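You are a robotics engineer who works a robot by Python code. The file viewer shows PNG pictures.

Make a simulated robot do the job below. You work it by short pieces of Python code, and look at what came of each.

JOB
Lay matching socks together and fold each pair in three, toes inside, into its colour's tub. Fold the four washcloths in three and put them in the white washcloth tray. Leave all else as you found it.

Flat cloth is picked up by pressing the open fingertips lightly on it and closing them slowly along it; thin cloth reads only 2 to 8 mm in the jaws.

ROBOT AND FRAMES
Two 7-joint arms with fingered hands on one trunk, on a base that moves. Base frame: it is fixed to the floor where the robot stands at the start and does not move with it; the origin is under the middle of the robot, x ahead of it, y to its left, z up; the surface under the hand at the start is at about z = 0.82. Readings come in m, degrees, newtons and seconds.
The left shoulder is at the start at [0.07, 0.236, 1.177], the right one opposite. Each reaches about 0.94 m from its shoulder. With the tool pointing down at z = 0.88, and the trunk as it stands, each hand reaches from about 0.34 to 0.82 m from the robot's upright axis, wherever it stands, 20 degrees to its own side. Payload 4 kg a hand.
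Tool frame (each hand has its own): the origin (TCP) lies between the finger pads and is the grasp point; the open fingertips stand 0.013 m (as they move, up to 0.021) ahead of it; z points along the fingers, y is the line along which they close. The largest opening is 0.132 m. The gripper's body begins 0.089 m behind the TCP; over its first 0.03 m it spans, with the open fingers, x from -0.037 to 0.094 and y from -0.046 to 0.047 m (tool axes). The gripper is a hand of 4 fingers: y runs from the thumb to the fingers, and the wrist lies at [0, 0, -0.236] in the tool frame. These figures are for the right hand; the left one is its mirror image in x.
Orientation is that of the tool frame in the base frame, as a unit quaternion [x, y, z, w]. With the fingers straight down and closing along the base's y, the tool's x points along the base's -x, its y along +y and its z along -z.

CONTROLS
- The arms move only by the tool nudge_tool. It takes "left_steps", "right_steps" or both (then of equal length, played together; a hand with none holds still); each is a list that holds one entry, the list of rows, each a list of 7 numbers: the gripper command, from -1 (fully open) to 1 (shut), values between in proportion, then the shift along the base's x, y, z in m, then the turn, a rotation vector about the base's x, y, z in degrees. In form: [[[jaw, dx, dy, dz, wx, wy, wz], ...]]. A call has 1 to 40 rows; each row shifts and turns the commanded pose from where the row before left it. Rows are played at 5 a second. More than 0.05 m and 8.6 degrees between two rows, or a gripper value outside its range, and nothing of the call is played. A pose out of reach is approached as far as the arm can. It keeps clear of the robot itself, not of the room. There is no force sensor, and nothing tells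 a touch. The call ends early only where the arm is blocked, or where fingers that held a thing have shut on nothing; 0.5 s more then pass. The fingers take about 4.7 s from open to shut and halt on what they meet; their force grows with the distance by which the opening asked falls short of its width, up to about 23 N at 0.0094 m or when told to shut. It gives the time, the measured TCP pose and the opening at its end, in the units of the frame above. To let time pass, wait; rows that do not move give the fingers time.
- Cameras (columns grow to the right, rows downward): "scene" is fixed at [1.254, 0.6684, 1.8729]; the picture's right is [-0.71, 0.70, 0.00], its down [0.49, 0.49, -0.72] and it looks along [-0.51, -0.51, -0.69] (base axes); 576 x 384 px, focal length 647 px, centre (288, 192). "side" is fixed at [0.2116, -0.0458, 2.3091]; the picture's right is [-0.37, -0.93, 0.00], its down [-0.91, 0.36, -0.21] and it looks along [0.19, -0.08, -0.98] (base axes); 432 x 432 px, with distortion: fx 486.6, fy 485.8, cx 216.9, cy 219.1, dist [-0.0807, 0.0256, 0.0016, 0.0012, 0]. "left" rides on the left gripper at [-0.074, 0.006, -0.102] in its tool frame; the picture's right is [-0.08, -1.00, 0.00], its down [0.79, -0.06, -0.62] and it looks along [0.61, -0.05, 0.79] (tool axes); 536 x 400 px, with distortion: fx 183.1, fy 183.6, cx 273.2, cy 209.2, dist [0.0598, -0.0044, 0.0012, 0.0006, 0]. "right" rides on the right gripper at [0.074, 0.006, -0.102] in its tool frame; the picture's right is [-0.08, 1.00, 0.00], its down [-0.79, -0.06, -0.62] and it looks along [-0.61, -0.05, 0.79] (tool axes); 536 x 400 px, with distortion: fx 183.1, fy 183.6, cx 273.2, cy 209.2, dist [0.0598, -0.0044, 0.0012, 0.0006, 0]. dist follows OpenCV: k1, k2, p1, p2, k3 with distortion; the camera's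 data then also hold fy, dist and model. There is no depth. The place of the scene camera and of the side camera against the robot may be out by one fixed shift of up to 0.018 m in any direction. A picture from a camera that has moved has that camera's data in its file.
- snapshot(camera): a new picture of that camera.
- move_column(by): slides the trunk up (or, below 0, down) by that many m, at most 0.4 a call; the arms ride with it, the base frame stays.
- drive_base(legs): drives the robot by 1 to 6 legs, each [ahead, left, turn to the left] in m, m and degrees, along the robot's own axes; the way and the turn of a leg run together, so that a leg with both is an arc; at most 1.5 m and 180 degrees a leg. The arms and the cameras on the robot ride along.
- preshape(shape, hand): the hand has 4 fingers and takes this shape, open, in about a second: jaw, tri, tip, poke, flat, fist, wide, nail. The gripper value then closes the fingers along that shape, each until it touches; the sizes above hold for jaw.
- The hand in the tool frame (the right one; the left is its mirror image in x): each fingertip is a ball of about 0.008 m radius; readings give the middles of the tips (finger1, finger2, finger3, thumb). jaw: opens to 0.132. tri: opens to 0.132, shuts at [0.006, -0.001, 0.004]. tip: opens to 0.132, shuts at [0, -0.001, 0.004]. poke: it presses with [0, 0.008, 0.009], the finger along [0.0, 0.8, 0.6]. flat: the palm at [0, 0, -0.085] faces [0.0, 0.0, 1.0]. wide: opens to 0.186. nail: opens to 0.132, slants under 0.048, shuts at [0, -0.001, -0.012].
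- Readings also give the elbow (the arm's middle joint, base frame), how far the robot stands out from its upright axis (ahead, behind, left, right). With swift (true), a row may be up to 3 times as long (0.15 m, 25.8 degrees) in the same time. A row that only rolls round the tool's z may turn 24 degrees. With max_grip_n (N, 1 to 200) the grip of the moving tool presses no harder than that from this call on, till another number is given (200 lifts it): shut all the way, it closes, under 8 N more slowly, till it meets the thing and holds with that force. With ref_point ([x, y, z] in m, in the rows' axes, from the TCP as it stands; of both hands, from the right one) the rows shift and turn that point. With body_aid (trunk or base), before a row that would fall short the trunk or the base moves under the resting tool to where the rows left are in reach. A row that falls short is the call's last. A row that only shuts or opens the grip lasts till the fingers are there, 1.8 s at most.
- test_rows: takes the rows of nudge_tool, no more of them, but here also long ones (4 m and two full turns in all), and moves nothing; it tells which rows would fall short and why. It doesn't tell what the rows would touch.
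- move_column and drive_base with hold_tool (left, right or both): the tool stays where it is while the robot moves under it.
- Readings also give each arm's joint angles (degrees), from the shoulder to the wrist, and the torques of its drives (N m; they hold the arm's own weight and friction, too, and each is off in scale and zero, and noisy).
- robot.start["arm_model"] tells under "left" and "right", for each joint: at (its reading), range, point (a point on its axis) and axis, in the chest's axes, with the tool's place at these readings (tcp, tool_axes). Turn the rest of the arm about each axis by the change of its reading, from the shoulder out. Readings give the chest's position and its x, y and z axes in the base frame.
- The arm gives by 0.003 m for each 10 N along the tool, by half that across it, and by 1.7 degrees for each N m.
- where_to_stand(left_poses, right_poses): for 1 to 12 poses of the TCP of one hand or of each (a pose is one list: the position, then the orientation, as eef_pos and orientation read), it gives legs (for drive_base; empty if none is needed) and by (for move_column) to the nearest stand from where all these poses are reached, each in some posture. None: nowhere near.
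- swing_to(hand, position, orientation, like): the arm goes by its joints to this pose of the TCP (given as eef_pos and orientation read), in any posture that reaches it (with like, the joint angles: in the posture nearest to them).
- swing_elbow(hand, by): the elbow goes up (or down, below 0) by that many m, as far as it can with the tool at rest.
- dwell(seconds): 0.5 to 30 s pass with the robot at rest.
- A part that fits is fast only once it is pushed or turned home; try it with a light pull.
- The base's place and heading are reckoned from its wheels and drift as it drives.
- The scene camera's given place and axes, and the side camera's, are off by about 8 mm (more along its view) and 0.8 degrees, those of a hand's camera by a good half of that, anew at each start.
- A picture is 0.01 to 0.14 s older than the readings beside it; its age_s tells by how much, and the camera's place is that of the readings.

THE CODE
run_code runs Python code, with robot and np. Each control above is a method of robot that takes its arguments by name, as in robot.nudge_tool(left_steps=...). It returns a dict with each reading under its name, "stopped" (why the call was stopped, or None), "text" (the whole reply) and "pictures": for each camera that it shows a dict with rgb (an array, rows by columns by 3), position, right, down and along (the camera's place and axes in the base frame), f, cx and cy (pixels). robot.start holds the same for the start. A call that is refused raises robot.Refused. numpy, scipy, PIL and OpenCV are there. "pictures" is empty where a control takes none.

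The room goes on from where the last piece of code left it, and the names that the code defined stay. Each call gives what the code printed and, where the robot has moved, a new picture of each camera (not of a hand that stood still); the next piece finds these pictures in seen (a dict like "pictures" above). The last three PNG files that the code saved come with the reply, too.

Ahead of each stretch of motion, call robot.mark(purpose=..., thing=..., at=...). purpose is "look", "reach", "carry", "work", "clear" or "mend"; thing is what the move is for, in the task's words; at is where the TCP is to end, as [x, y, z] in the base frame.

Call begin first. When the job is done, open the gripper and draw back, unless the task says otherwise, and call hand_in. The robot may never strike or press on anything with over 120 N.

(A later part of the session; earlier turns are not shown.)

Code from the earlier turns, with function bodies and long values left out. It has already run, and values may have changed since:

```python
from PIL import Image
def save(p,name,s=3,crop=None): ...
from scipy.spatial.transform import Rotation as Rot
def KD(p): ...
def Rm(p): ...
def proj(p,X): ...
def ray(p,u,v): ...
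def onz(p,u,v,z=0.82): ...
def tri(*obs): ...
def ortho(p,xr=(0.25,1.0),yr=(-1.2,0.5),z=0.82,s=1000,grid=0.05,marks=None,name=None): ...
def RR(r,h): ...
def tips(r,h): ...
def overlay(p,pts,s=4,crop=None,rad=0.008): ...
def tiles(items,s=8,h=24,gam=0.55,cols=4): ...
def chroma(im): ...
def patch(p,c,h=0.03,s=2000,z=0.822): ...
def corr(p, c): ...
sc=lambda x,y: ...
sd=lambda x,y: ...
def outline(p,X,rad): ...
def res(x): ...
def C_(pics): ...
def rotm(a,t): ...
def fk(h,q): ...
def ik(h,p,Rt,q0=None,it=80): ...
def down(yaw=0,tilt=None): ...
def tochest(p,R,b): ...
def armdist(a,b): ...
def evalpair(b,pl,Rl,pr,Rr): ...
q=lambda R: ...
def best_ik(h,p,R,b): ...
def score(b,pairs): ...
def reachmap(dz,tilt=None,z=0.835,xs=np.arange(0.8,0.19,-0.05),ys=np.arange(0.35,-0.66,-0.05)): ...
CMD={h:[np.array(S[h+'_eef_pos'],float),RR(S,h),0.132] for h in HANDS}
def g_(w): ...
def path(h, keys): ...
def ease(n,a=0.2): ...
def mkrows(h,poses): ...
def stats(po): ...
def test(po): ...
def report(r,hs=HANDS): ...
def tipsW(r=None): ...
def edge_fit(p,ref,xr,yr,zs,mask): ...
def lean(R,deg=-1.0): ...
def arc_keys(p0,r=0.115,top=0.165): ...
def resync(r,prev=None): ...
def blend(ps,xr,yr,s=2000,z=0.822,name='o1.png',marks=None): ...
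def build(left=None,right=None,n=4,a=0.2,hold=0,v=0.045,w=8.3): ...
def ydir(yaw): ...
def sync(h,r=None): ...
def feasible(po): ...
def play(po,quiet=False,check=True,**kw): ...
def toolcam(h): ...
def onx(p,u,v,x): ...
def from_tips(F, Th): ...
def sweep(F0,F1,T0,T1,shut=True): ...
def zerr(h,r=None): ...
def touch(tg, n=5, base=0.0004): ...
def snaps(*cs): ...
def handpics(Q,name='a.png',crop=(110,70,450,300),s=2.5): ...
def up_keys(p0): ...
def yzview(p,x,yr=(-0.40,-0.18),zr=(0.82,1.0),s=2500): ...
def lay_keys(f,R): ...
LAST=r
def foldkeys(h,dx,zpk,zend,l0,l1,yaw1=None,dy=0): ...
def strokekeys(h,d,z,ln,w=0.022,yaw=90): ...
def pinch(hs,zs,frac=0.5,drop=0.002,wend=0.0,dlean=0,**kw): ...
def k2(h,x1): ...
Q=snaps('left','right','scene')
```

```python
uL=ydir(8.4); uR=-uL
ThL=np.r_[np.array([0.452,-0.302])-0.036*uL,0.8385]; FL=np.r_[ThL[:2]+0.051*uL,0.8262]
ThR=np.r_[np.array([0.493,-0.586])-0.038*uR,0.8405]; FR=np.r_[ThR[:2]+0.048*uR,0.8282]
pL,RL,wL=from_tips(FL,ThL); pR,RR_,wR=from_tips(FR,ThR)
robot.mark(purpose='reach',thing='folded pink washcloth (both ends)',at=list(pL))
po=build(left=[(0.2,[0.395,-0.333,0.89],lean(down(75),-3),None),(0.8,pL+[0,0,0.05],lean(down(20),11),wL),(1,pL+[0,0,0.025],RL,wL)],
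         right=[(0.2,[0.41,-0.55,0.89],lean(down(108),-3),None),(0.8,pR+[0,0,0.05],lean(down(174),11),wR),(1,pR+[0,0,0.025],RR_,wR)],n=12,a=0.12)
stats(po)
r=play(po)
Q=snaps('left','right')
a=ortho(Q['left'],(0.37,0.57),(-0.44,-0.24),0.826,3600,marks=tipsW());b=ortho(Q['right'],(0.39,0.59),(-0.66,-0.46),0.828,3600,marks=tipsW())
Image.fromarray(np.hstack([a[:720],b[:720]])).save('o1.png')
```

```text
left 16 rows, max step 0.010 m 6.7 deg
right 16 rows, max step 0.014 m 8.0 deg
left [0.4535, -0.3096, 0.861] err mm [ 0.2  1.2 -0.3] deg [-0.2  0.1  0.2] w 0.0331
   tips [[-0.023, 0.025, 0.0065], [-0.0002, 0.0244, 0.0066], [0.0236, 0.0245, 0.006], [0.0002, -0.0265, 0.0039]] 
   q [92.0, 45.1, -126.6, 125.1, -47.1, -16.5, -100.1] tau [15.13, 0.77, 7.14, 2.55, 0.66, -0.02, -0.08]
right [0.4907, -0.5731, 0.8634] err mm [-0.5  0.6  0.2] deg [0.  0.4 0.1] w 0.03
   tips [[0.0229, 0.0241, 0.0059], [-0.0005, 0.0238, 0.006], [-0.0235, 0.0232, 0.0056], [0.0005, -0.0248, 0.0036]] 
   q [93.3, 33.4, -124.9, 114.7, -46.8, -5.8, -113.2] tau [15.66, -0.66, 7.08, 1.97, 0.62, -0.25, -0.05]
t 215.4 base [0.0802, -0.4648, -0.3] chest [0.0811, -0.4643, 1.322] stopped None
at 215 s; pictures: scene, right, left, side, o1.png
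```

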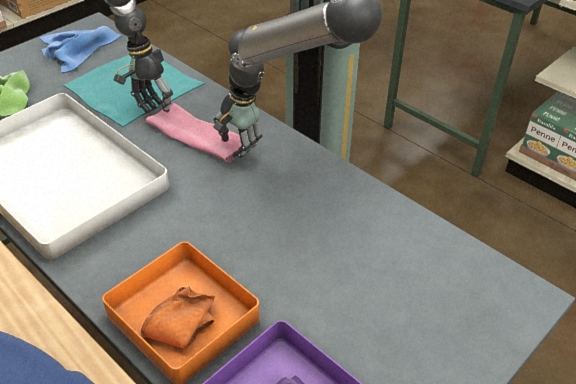

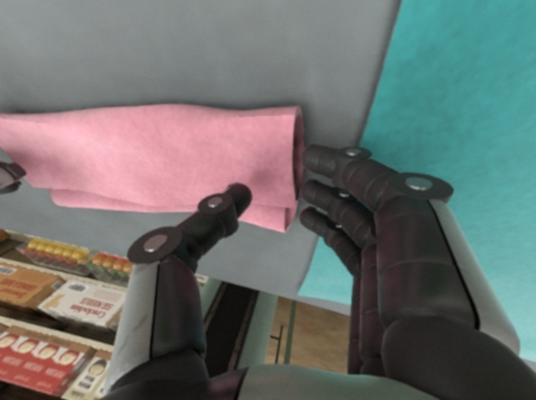

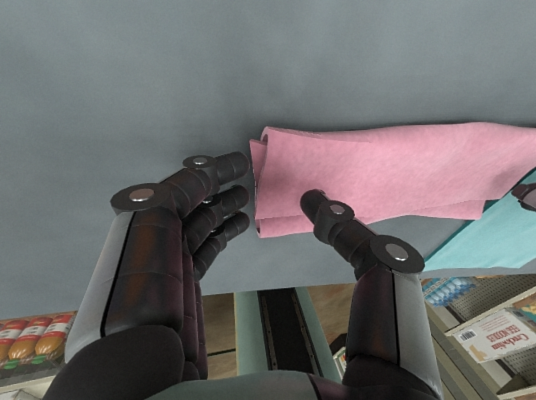

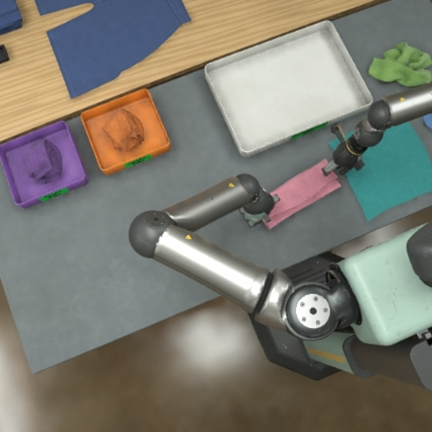

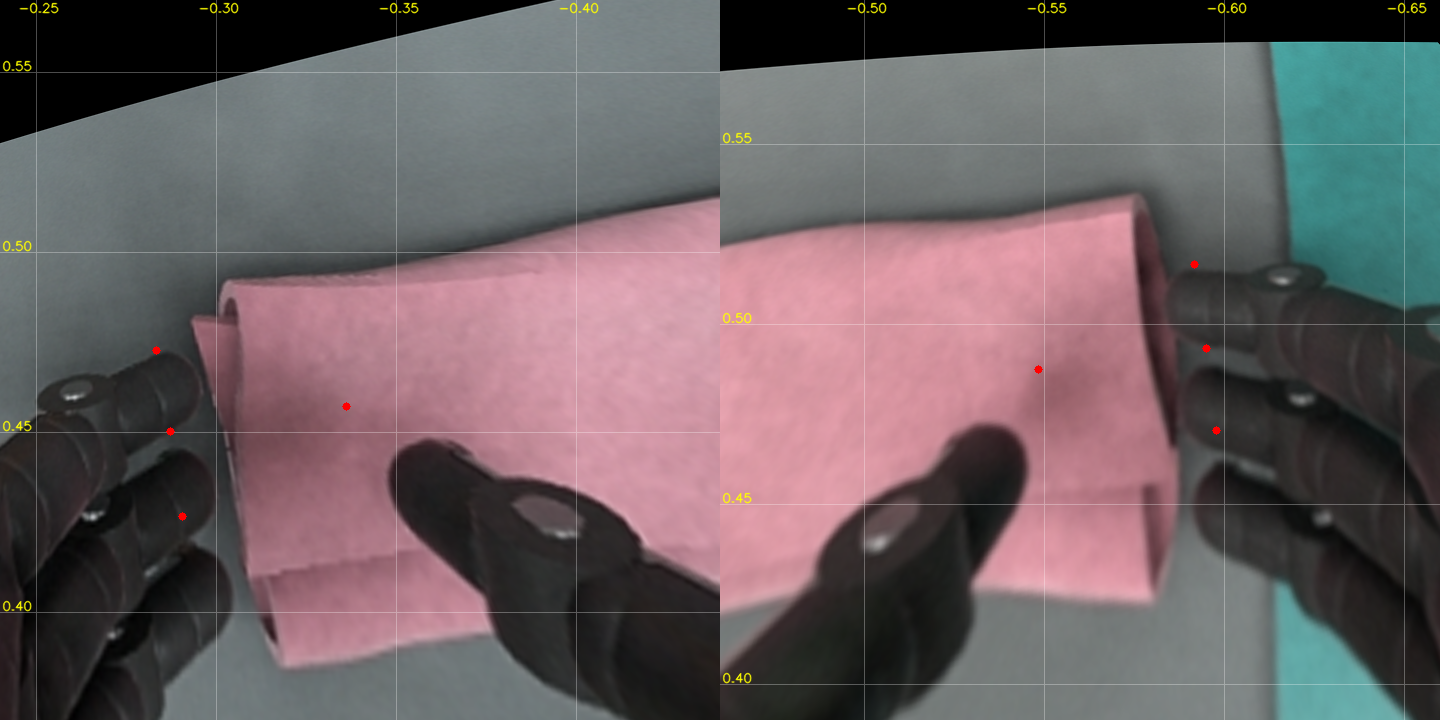

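```python
dL=np.array([-0.007,-0.006,0]); dR=np.array([-0.005,0.0,0])
ThL=ThL+dL; FL=FL+dL; ThR=ThR+dR; FR=FR+dR
ThL[2]=0.837; FL[2]=0.8255; ThR[2]=0.839; FR[2]=0.8275
pL,RL,wL=from_tips(FL,ThL); pR,RR_,wR=from_tips(FR,ThR)
r=play(build(left=[(1,pL,RL,wL)],right=[(1,pR,RR_,wR)],n=4,a=0.3))
def endsweep(F,Th,u,dz=0.008,wend=0.0012):
    T1=Th.copy(); T1[2]=F[2]+dz-0.001; F1=np.r_[Th[:2]+0.018*u,F[2]-0.001]
    f=sweep(F,F1,Th,T1,shut=False)
    def g(s):
        p,R,w=f(s); return p,R,(wend if s>0.999 else w)
    return g
r=play(build(left=endsweep(FL,ThL,uL),right=endsweep(FR,ThR,uR),n=9,a=0,hold=2))
Q=snaps('left','right','scene'); handpics(Q,s=2.5,crop=(100,70,460,300)); save(Q['scene'],'c.png',7,(120,60,290,180))
```

```text
left [0.4464, -0.3165, 0.837] err mm [0.1 0.4 1.8] deg [-0.3 -0.   0.2] w 0.0334
   tips [[-0.0229, 0.0251, 0.0054], [0.0, 0.025, 0.005], [0.0227, 0.0242, 0.0047], [0.0002, -0.0265, 0.0039]] 
   q [85.5, 43.8, -123.7, 122.5, -47.6, -20.0, -101.5] tau [14.19, 0.68, 5.9, 2.75, 0.36, 0.27, -0.06]
right [0.4863, -0.5736, 0.8385] err mm [0.1 0.1 1.3] deg [ 0.  -0.2  0.1] w 0.0305
   tips [[0.0229, 0.0241, 0.0059], [0.0, 0.0239, 0.0053], [-0.0233, 0.0236, 0.0049], [0.0005, -0.0248, 0.0036]] 
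   q [90.0, 32.0, -126.2, 112.5, -45.1, -8.8, -114.5] tau [14.07, -1.3, 6.33, 1.53, 0.45, -0.06, -0.21]
t 216.7 base [0.0803, -0.4648, -0.3] chest [0.0801, -0.4645, 1.3243] stopped None
left [0.4488, -0.3322, 0.8344] err mm [0.2 0.3 2. ] deg [0.1 0.2 0.2] w 0.0126
   tips [[-0.0231, 0.0101, 0.004], [0.0001, 0.0118, 0.0037], [0.0233, 0.0106, 0.0042], [-0.0001, -0.0117, 0.0007]] 
   q [81.9, 50.2, -123.2, 122.1, -36.6, -17.8, -112.3] tau [13.51, 1.57, 6.45, 2.66, 0.87, -0.03, -0.08]
right [0.484, -0.5606, 0.8367] err mm [-0.1 -1.1  2.3] deg [-0.1 -0.  -0. ] w 0.0073
   tips [[0.0229, 0.0075, 0.0036], [0.001, 0.0142, 0.0053], [-0.0229, 0.0031, 0.0017], [-0.0004, -0.0051, -0.0009]] 
   q [87.2, 37.4, -125.3, 111.6, -37.5, -4.6, -121.7] tau [14.18, -0.62, 6.48, 2.3, 0.79, -0.25, -0.2]
t 219.4 base [0.0802, -0.4648, -0.3] chest [0.0795, -0.4646, 1.3242] stopped None
at 219 s; pictures: scene, right, left, side, a.png, c.png
```

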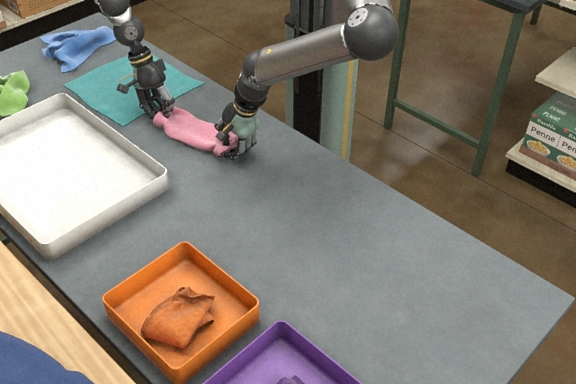

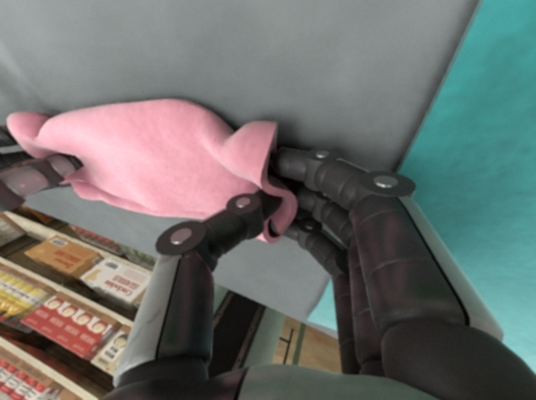

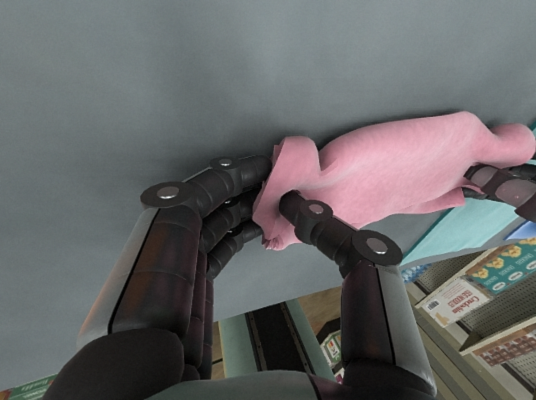

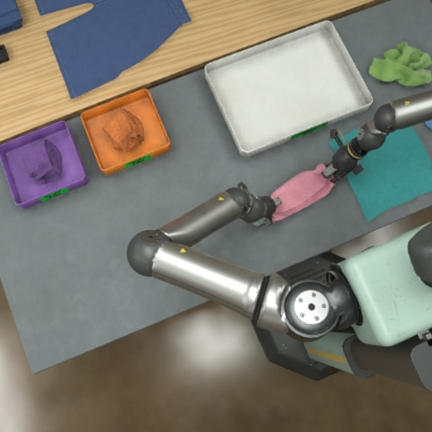

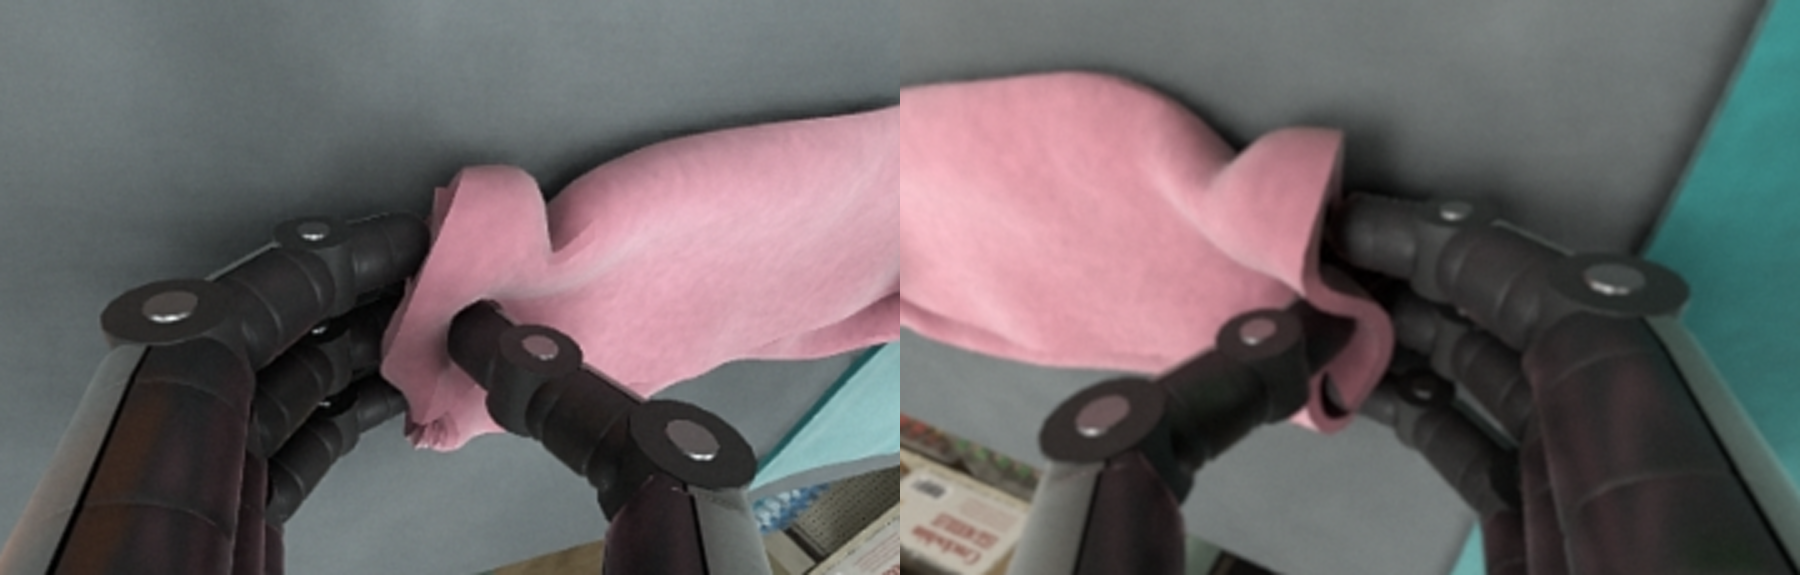

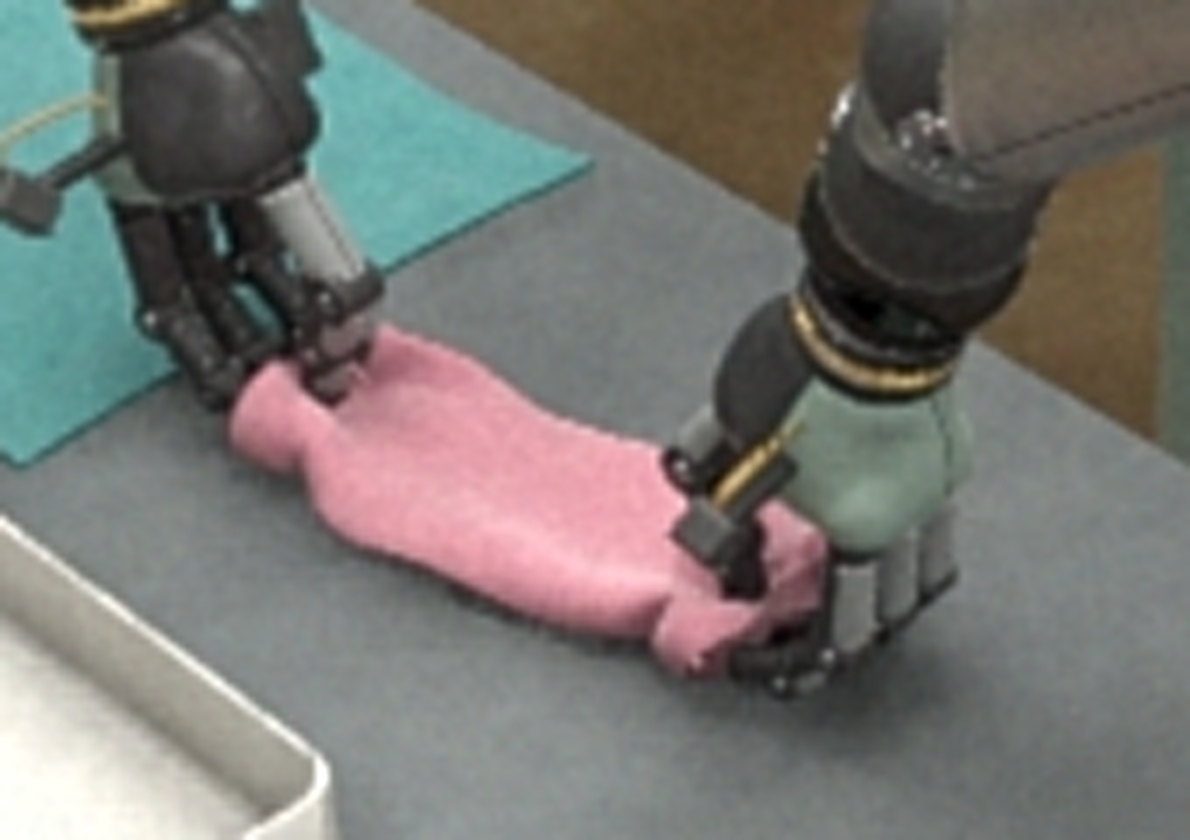

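```python
def TR(yaw,ln,tilt): return Rot.from_rotvec([0,-np.radians(tilt),0])*lean(down(yaw),ln)
def carry(h,yaw0,yaw1,xe,ye,ze,tilt,zt=0.945):
    p=CMD[h][0]
    return [(0.2,[p[0]+0.025,p[1]+0.1*(ye-p[1]),0.90],TR(yaw0,17,0),None),(0.45,[0.5*(p[0]+xe)-0.03,0.5*(p[1]+ye),zt],TR(0.5*(yaw0+yaw1),13,0.4*tilt),None),
            (0.8,[xe-0.02,ye,0.915],TR(yaw1,9,tilt),None),(1,[xe,ye,ze],TR(yaw1,8,tilt),None)]
po=build(left=carry('left',8.4,0.7,0.902,-0.380,0.866,41),right=carry('right',188.4,180.7,0.902,-0.611,0.867,41),n=22,a=0.18)
stats(po)
robot.mark(purpose='carry',thing='folded pink washcloth to the tray',at=[0.902,-0.38,0.866])
r=play(po)
Q=snaps('left','right','scene','side'); handpics(Q,s=1.8,crop=(0,20,536,330)); save(Q['scene'],'c.png',6,(0,70,200,270));save(Q['side'],'d.png',6,(190,10,390,170))
```

```text
left 24 rows, max step 0.044 m 3.6 deg
right 24 rows, max step 0.040 m 3.7 deg
left [0.9031, -0.3822, 0.8696] err mm [ 1.1 -2.2  3.6] deg [0.3 0.3 0. ] w 0.0073
   tips [[-0.0226, 0.0084, 0.0037], [0.0003, 0.0129, 0.0062], [0.023, 0.0072, 0.0033], [-0.0004, -0.0102, 0.0015]] 
   q [80.1, 8.5, -121.8, 46.5, -24.1, -9.8, -135.5] tau [21.01, 1.71, 3.95, -2.01, 0.08, -0.2, 0.04]
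right [0.902, -0.6111, 0.8673] err mm [ 0.  -0.1  0.3] deg [ 0.2 -0.2  0. ] w 0.0
   tips [[0.0232, -0.0029, -0.0005], [-0.0002, 0.0151, 0.0073], [-0.0235, -0.0034, -0.0003], [0.0001, -0.0003, -0.0011]] 
   q [81.1, 14.5, -124.3, 50.1, -19.8, -7.5, -138.6] tau [22.88, -0.57, 6.12, -2.49, 1.12, -0.58, -0.14]
t 225.3 base [0.0802, -0.4648, -0.3] chest [0.0819, -0.4659, 1.3232] stopped None
at 225 s; pictures: scene, right, left, side, a.png, c.png, d.png
```

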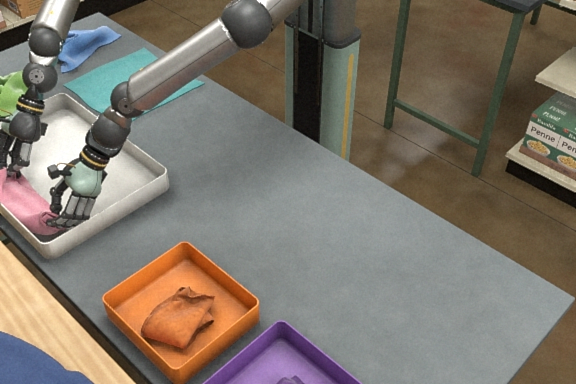

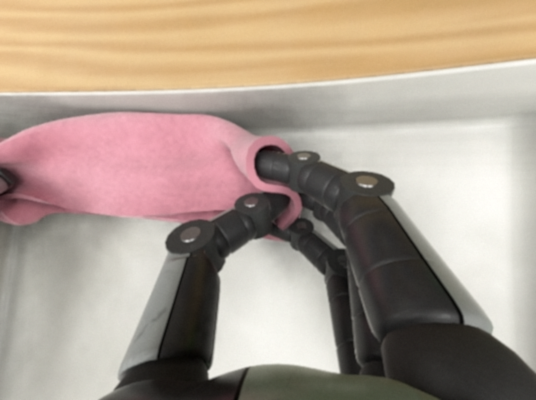

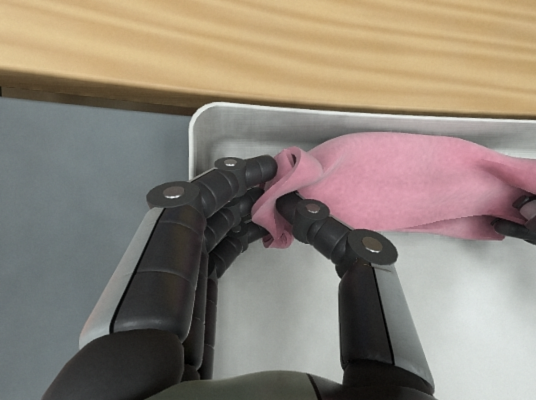

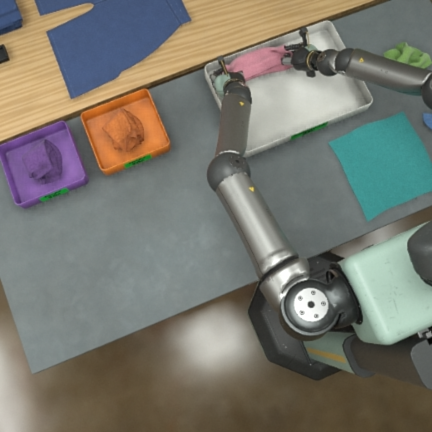

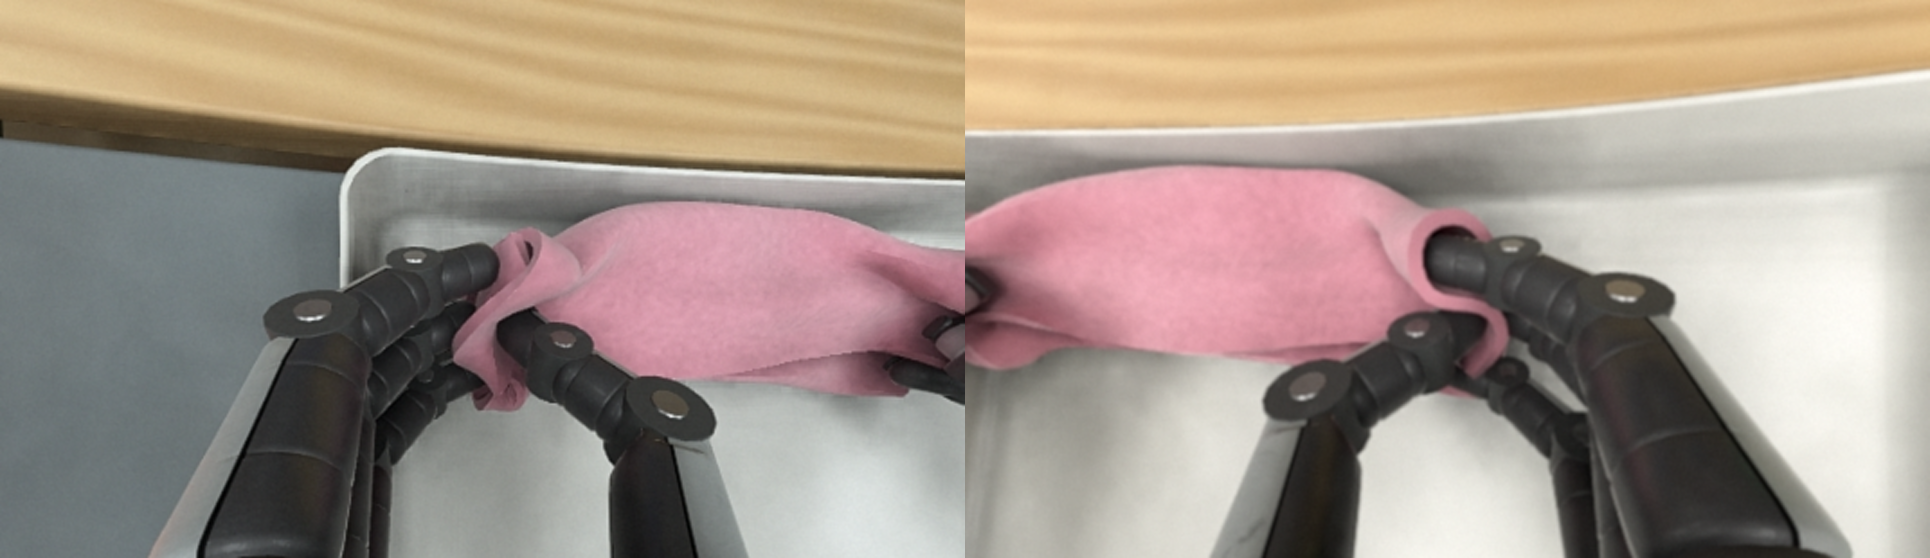

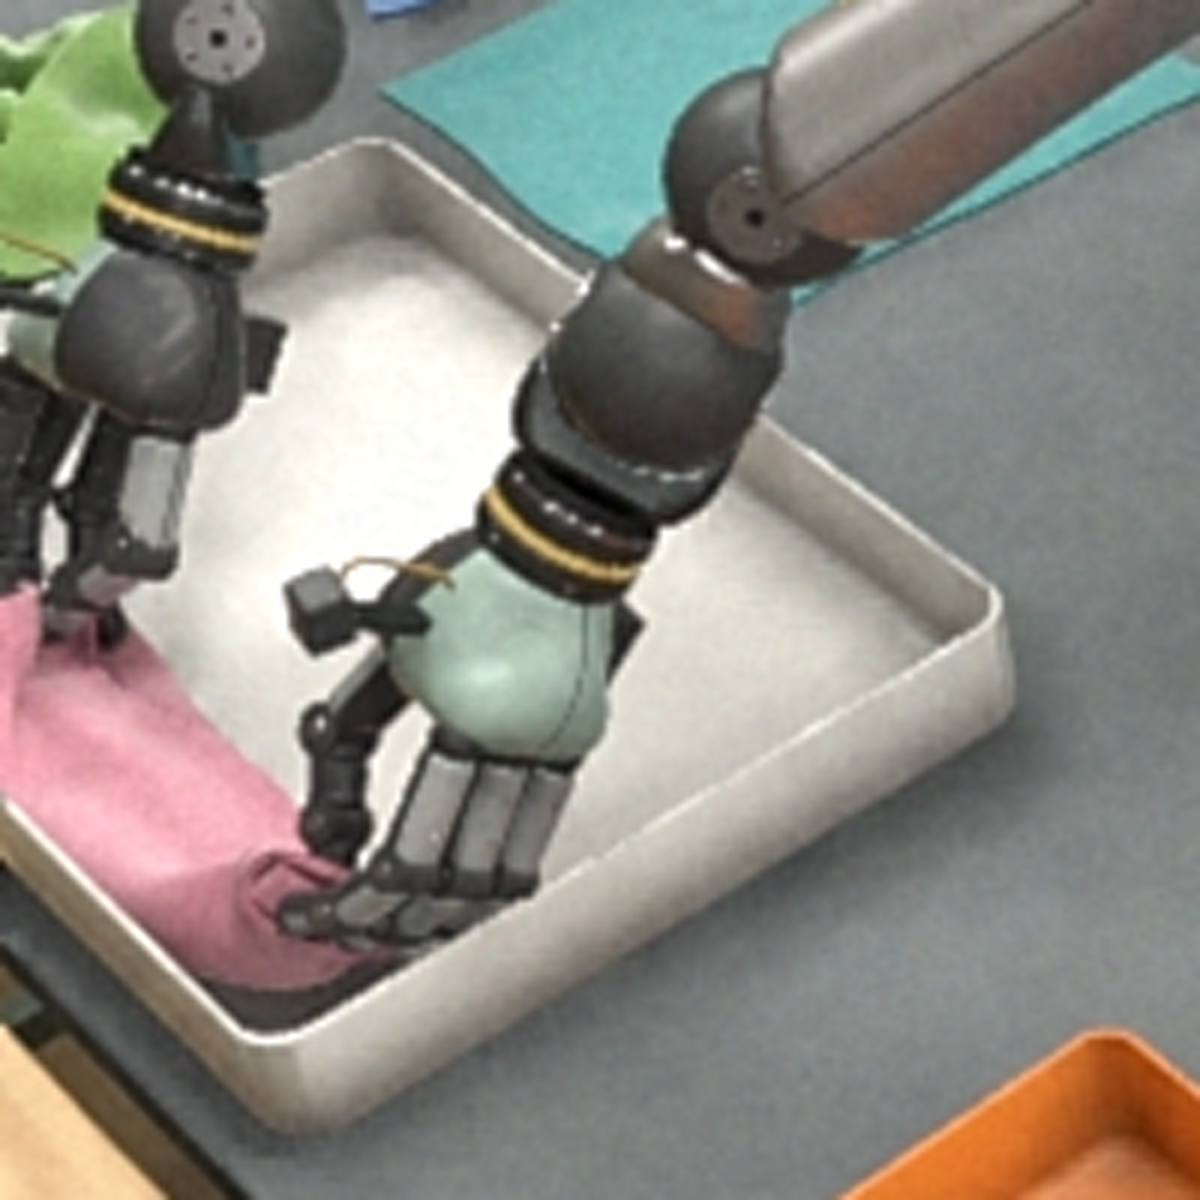

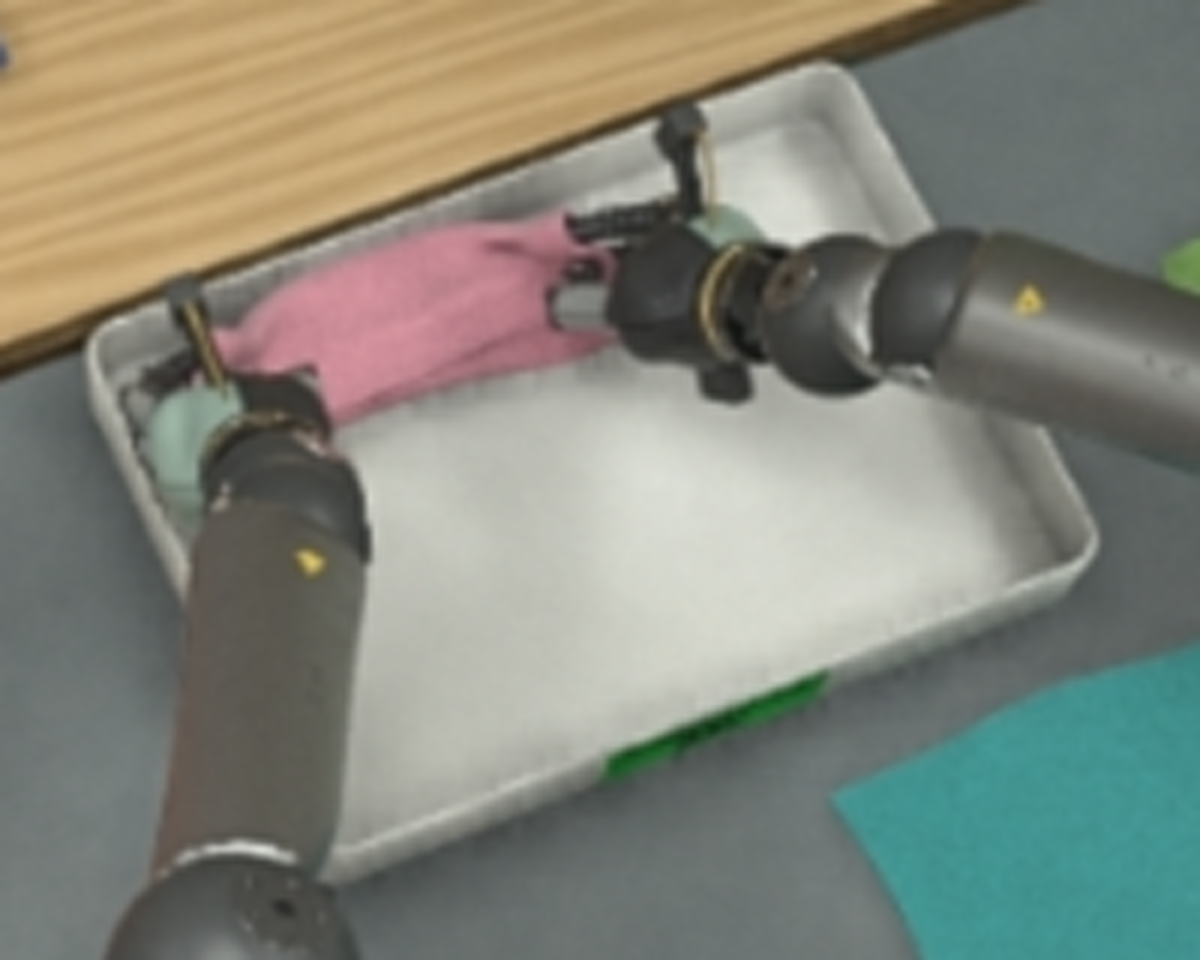

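```python
print(CMD)
Q=snaps('scene','side','left','right')
print(tipsW())
save(Q['scene'],'a.png',2)
save(Q['left'],'b.png',2)
save(Q['right'],'c.png',2)
```

```text
{'left': [array([ 0.902, -0.38 ,  0.866]), Rotation.from_matrix(array([[-0.75465326,  0.08217521,  0.65095752],
                            [-0.012217  ,  0.99019416, -0.13916271],
                            [-0.65601007, -0.11297234, -0.74624932]])), 0.0012], 'right': [array([ 0.902, -0.611,  0.867]), Rotation.from_matrix(array([[ 0.75465326,  0.10043633,  0.64839109],
                            [ 0.012217  , -0.99019416,  0.13916271],
                            [ 0.65601007, -0.0970982 , -0.74848028]])), 0.0012]}
[[ 0.92330846 -0.37415934  0.88064427]
 [ 0.90792452 -0.3702573   0.86335212]
 [ 0.88837567 -0.37573158  0.85134942]
 [ 0.90355053 -0.3925048   0.86984112]
 [ 0.91882533 -0.60805955  0.88325506]
 [ 0.90813844 -0.62500802  0.86021292]
 [ 0.88378793 -0.60802201  0.8523753 ]
 [ 0.90132826 -0.61095865  0.86821585]]
at 225 s; pictures: a.png, b.png, c.png
```

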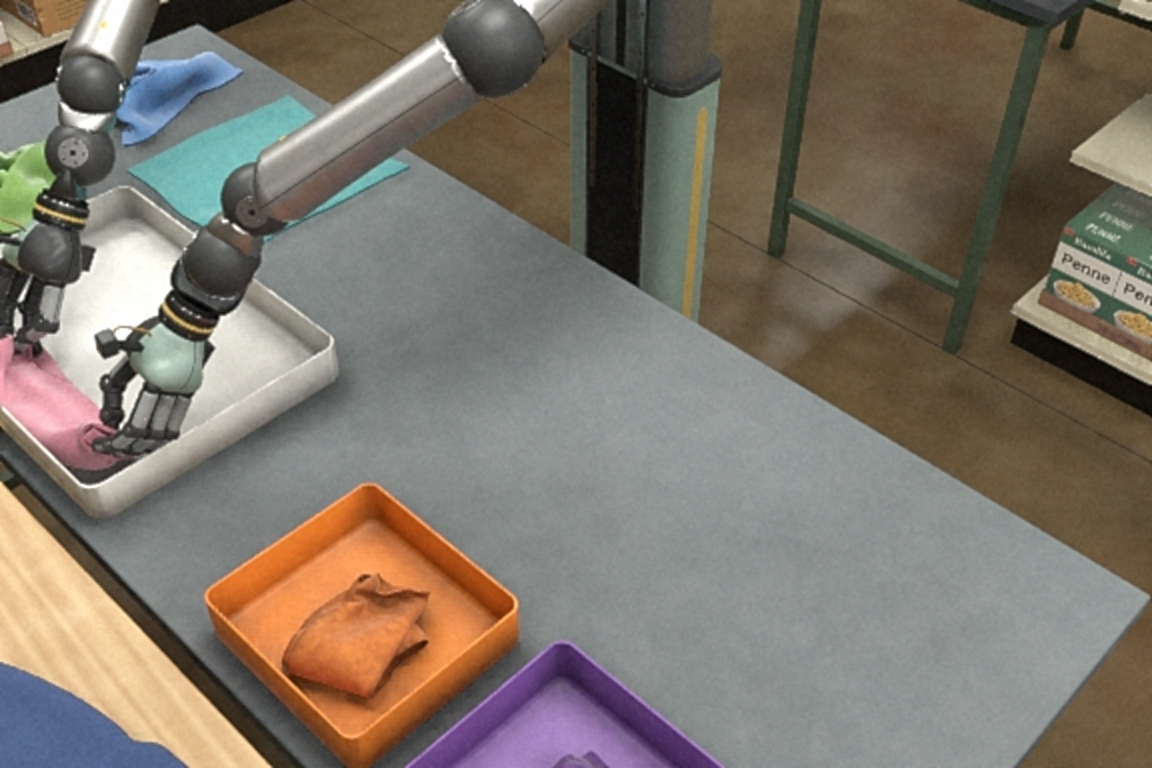

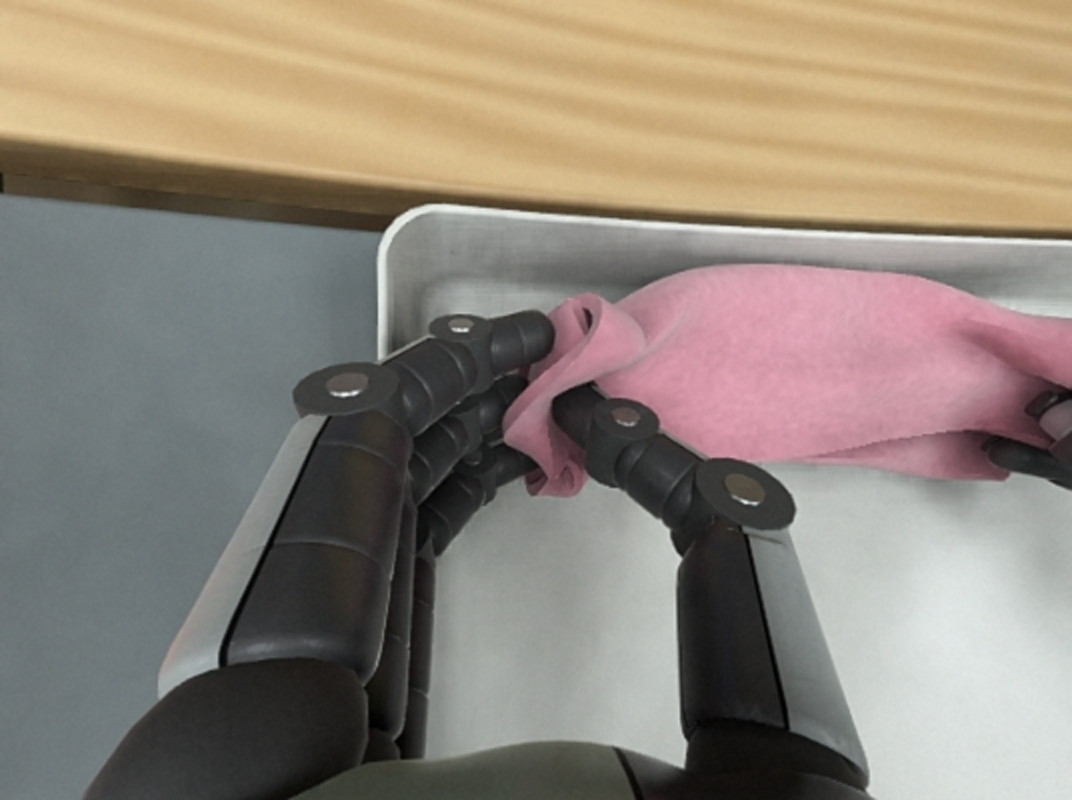

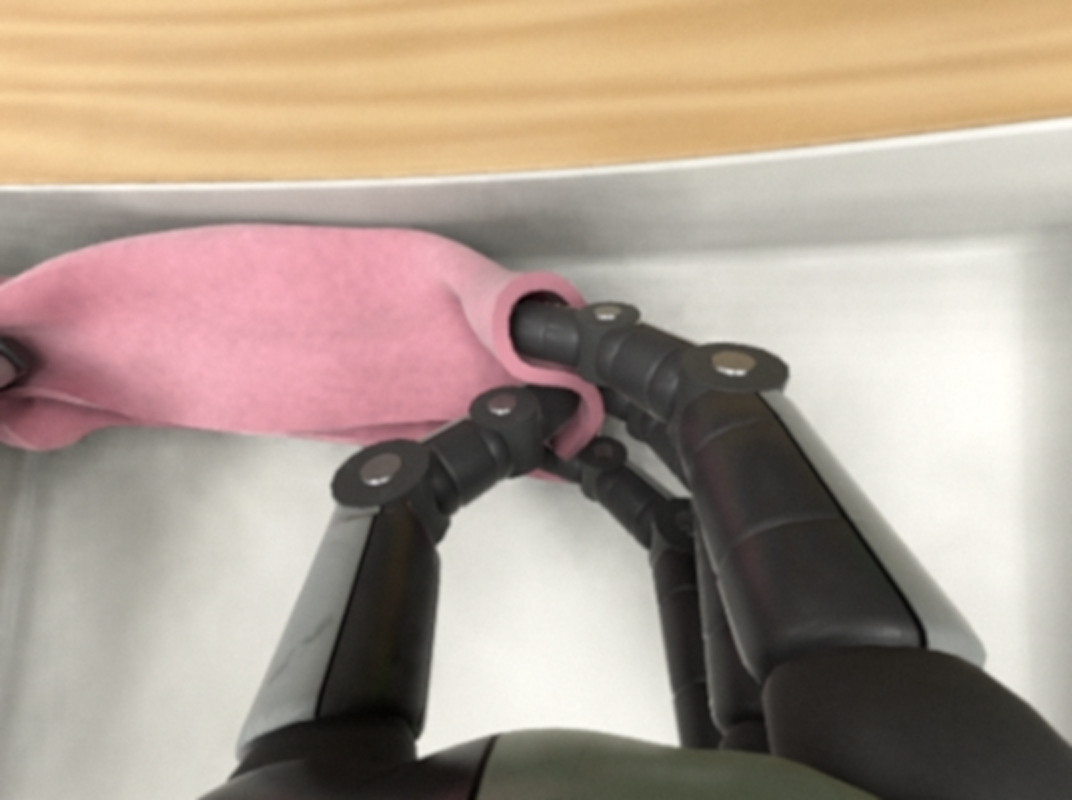

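```python
blend([Q['left'],Q['right']],(0.78,1.02),(-0.80,-0.28),1800,0.826,'o1.png',tipsW())
save(Q['side'],'b.png',3)
report(LAST)
```

```text
left [0.9031, -0.3822, 0.8696] err mm [ 1.1 -2.2  3.6] deg [0.3 0.3 0. ] w 0.0073
   tips [[-0.0226, 0.0084, 0.0037], [0.0003, 0.0129, 0.0062], [0.023, 0.0072, 0.0033], [-0.0004, -0.0102, 0.0015]] 
   q [80.1, 8.5, -121.8, 46.5, -24.1, -9.8, -135.5] tau [21.01, 1.71, 3.95, -2.01, 0.08, -0.2, 0.04]
right [0.902, -0.6111, 0.8673] err mm [ 0.  -0.1  0.3] deg [ 0.2 -0.2  0. ] w 0.0
   tips [[0.0232, -0.0029, -0.0005], [-0.0002, 0.0151, 0.0073], [-0.0235, -0.0034, -0.0003], [0.0001, -0.0003, -0.0011]] 
   q [81.1, 14.5, -124.3, 50.1, -19.8, -7.5, -138.6] tau [22.88, -0.57, 6.12, -2.49, 1.12, -0.58, -0.14]
t 225.3 base [0.0802, -0.4648, -0.3] chest [0.0819, -0.4659, 1.3232] stopped None
at 225 s; pictures: o1.png, b.png
```

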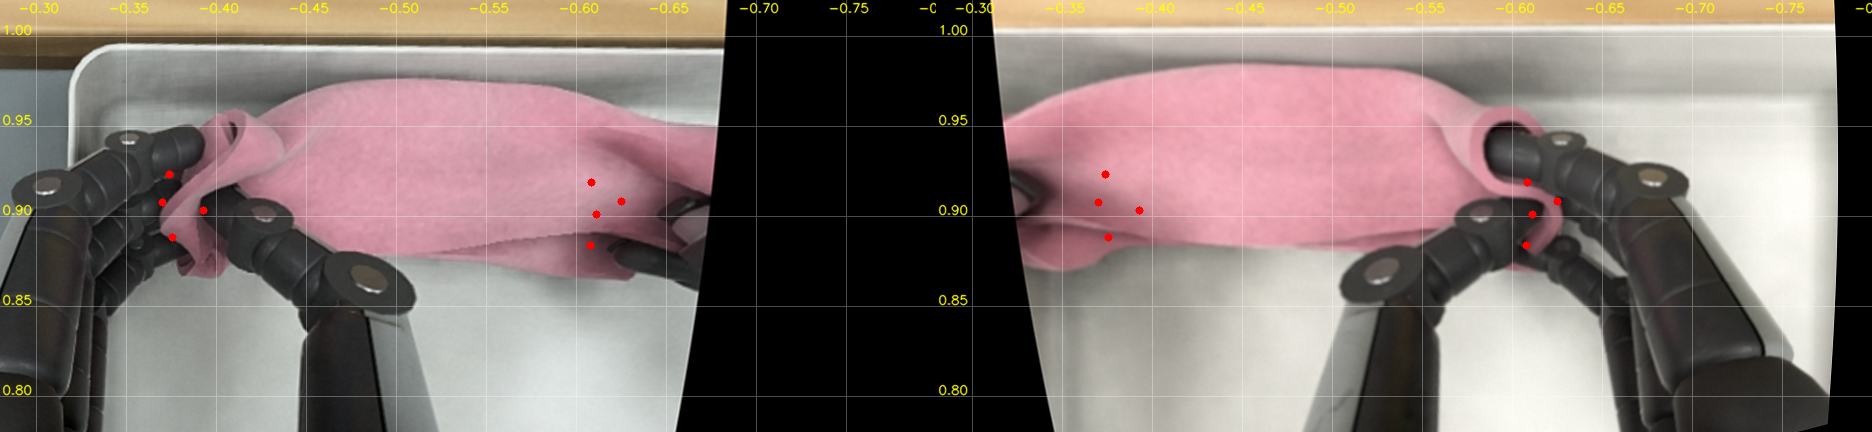

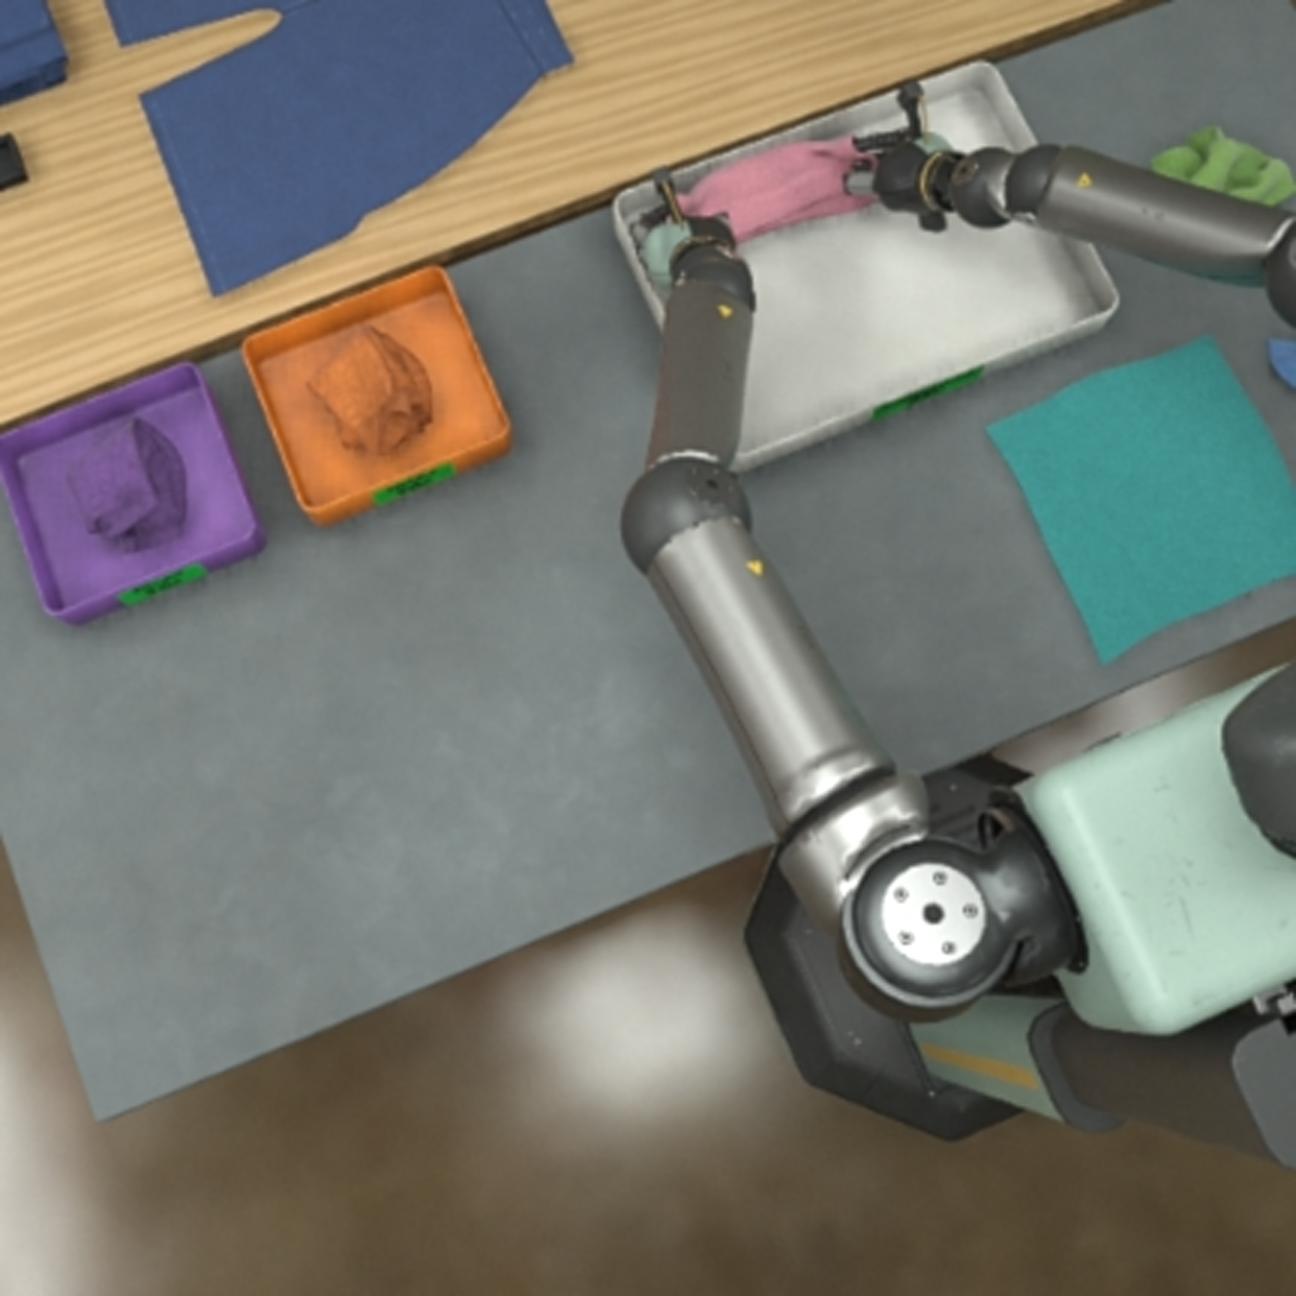

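```python
robot.mark(purpose='clear',thing='pink washcloth in the white tray',at=[0.88,-0.39,0.93])
L=[(0.3,[0.903,-0.397,0.862],TR(0.7,4,41),0.0012),(0.75,[0.903,-0.397,0.860],TR(0.7,2,41),0.036),(1,[0.902,-0.396,0.861],None,0.040)]
Rr=[(0.3,[0.903,-0.622,0.860],TR(180.7,8,41),0.0012),(0.75,[0.903,-0.634,0.858],None,0.045),(1,[0.902,-0.642,0.859],None,0.055)]
po=build(left=L,right=Rr,n=11,a=0.1,hold=1)
r=play(po)
Q=snaps('scene','side','left','right')
handpics(Q,'a.png',(60,60,480,330),2.2)
```

```text
left [0.9023, -0.3963, 0.8608] err mm [ 0.3 -0.3 -0.2] deg [-0.1 -0.1  0.1] w 0.0394
   tips [[-0.0231, 0.028, 0.0047], [-0.0005, 0.0283, 0.0052], [0.0229, 0.0274, 0.0044], [0.0001, -0.0289, 0.004]] 
   q [78.3, 2.1, -122.0, 40.1, -29.4, -13.4, -133.1] tau [24.67, -0.81, 5.33, -2.54, 1.15, -0.36, -0.15]
right [0.9025, -0.6407, 0.862] err mm [0.5 1.3 3. ] deg [-0.  -0.2 -0. ] w 0.054
   tips [[0.0224, 0.0347, 0.0049], [0.0004, 0.0338, 0.0048], [-0.0236, 0.0432, 0.0045], [0.0009, -0.0355, 0.0041]] 
   q [80.8, 17.1, -125.2, 50.2, -17.9, -6.1, -140.0] tau [19.81, 0.74, 4.17, -1.82, 0.14, -0.42, -0.07]
t 228.2 base [0.0802, -0.4648, -0.3] chest [0.0822, -0.4651, 1.3233] stopped None
at 228 s; pictures: scene, right, left, side, a.png
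```

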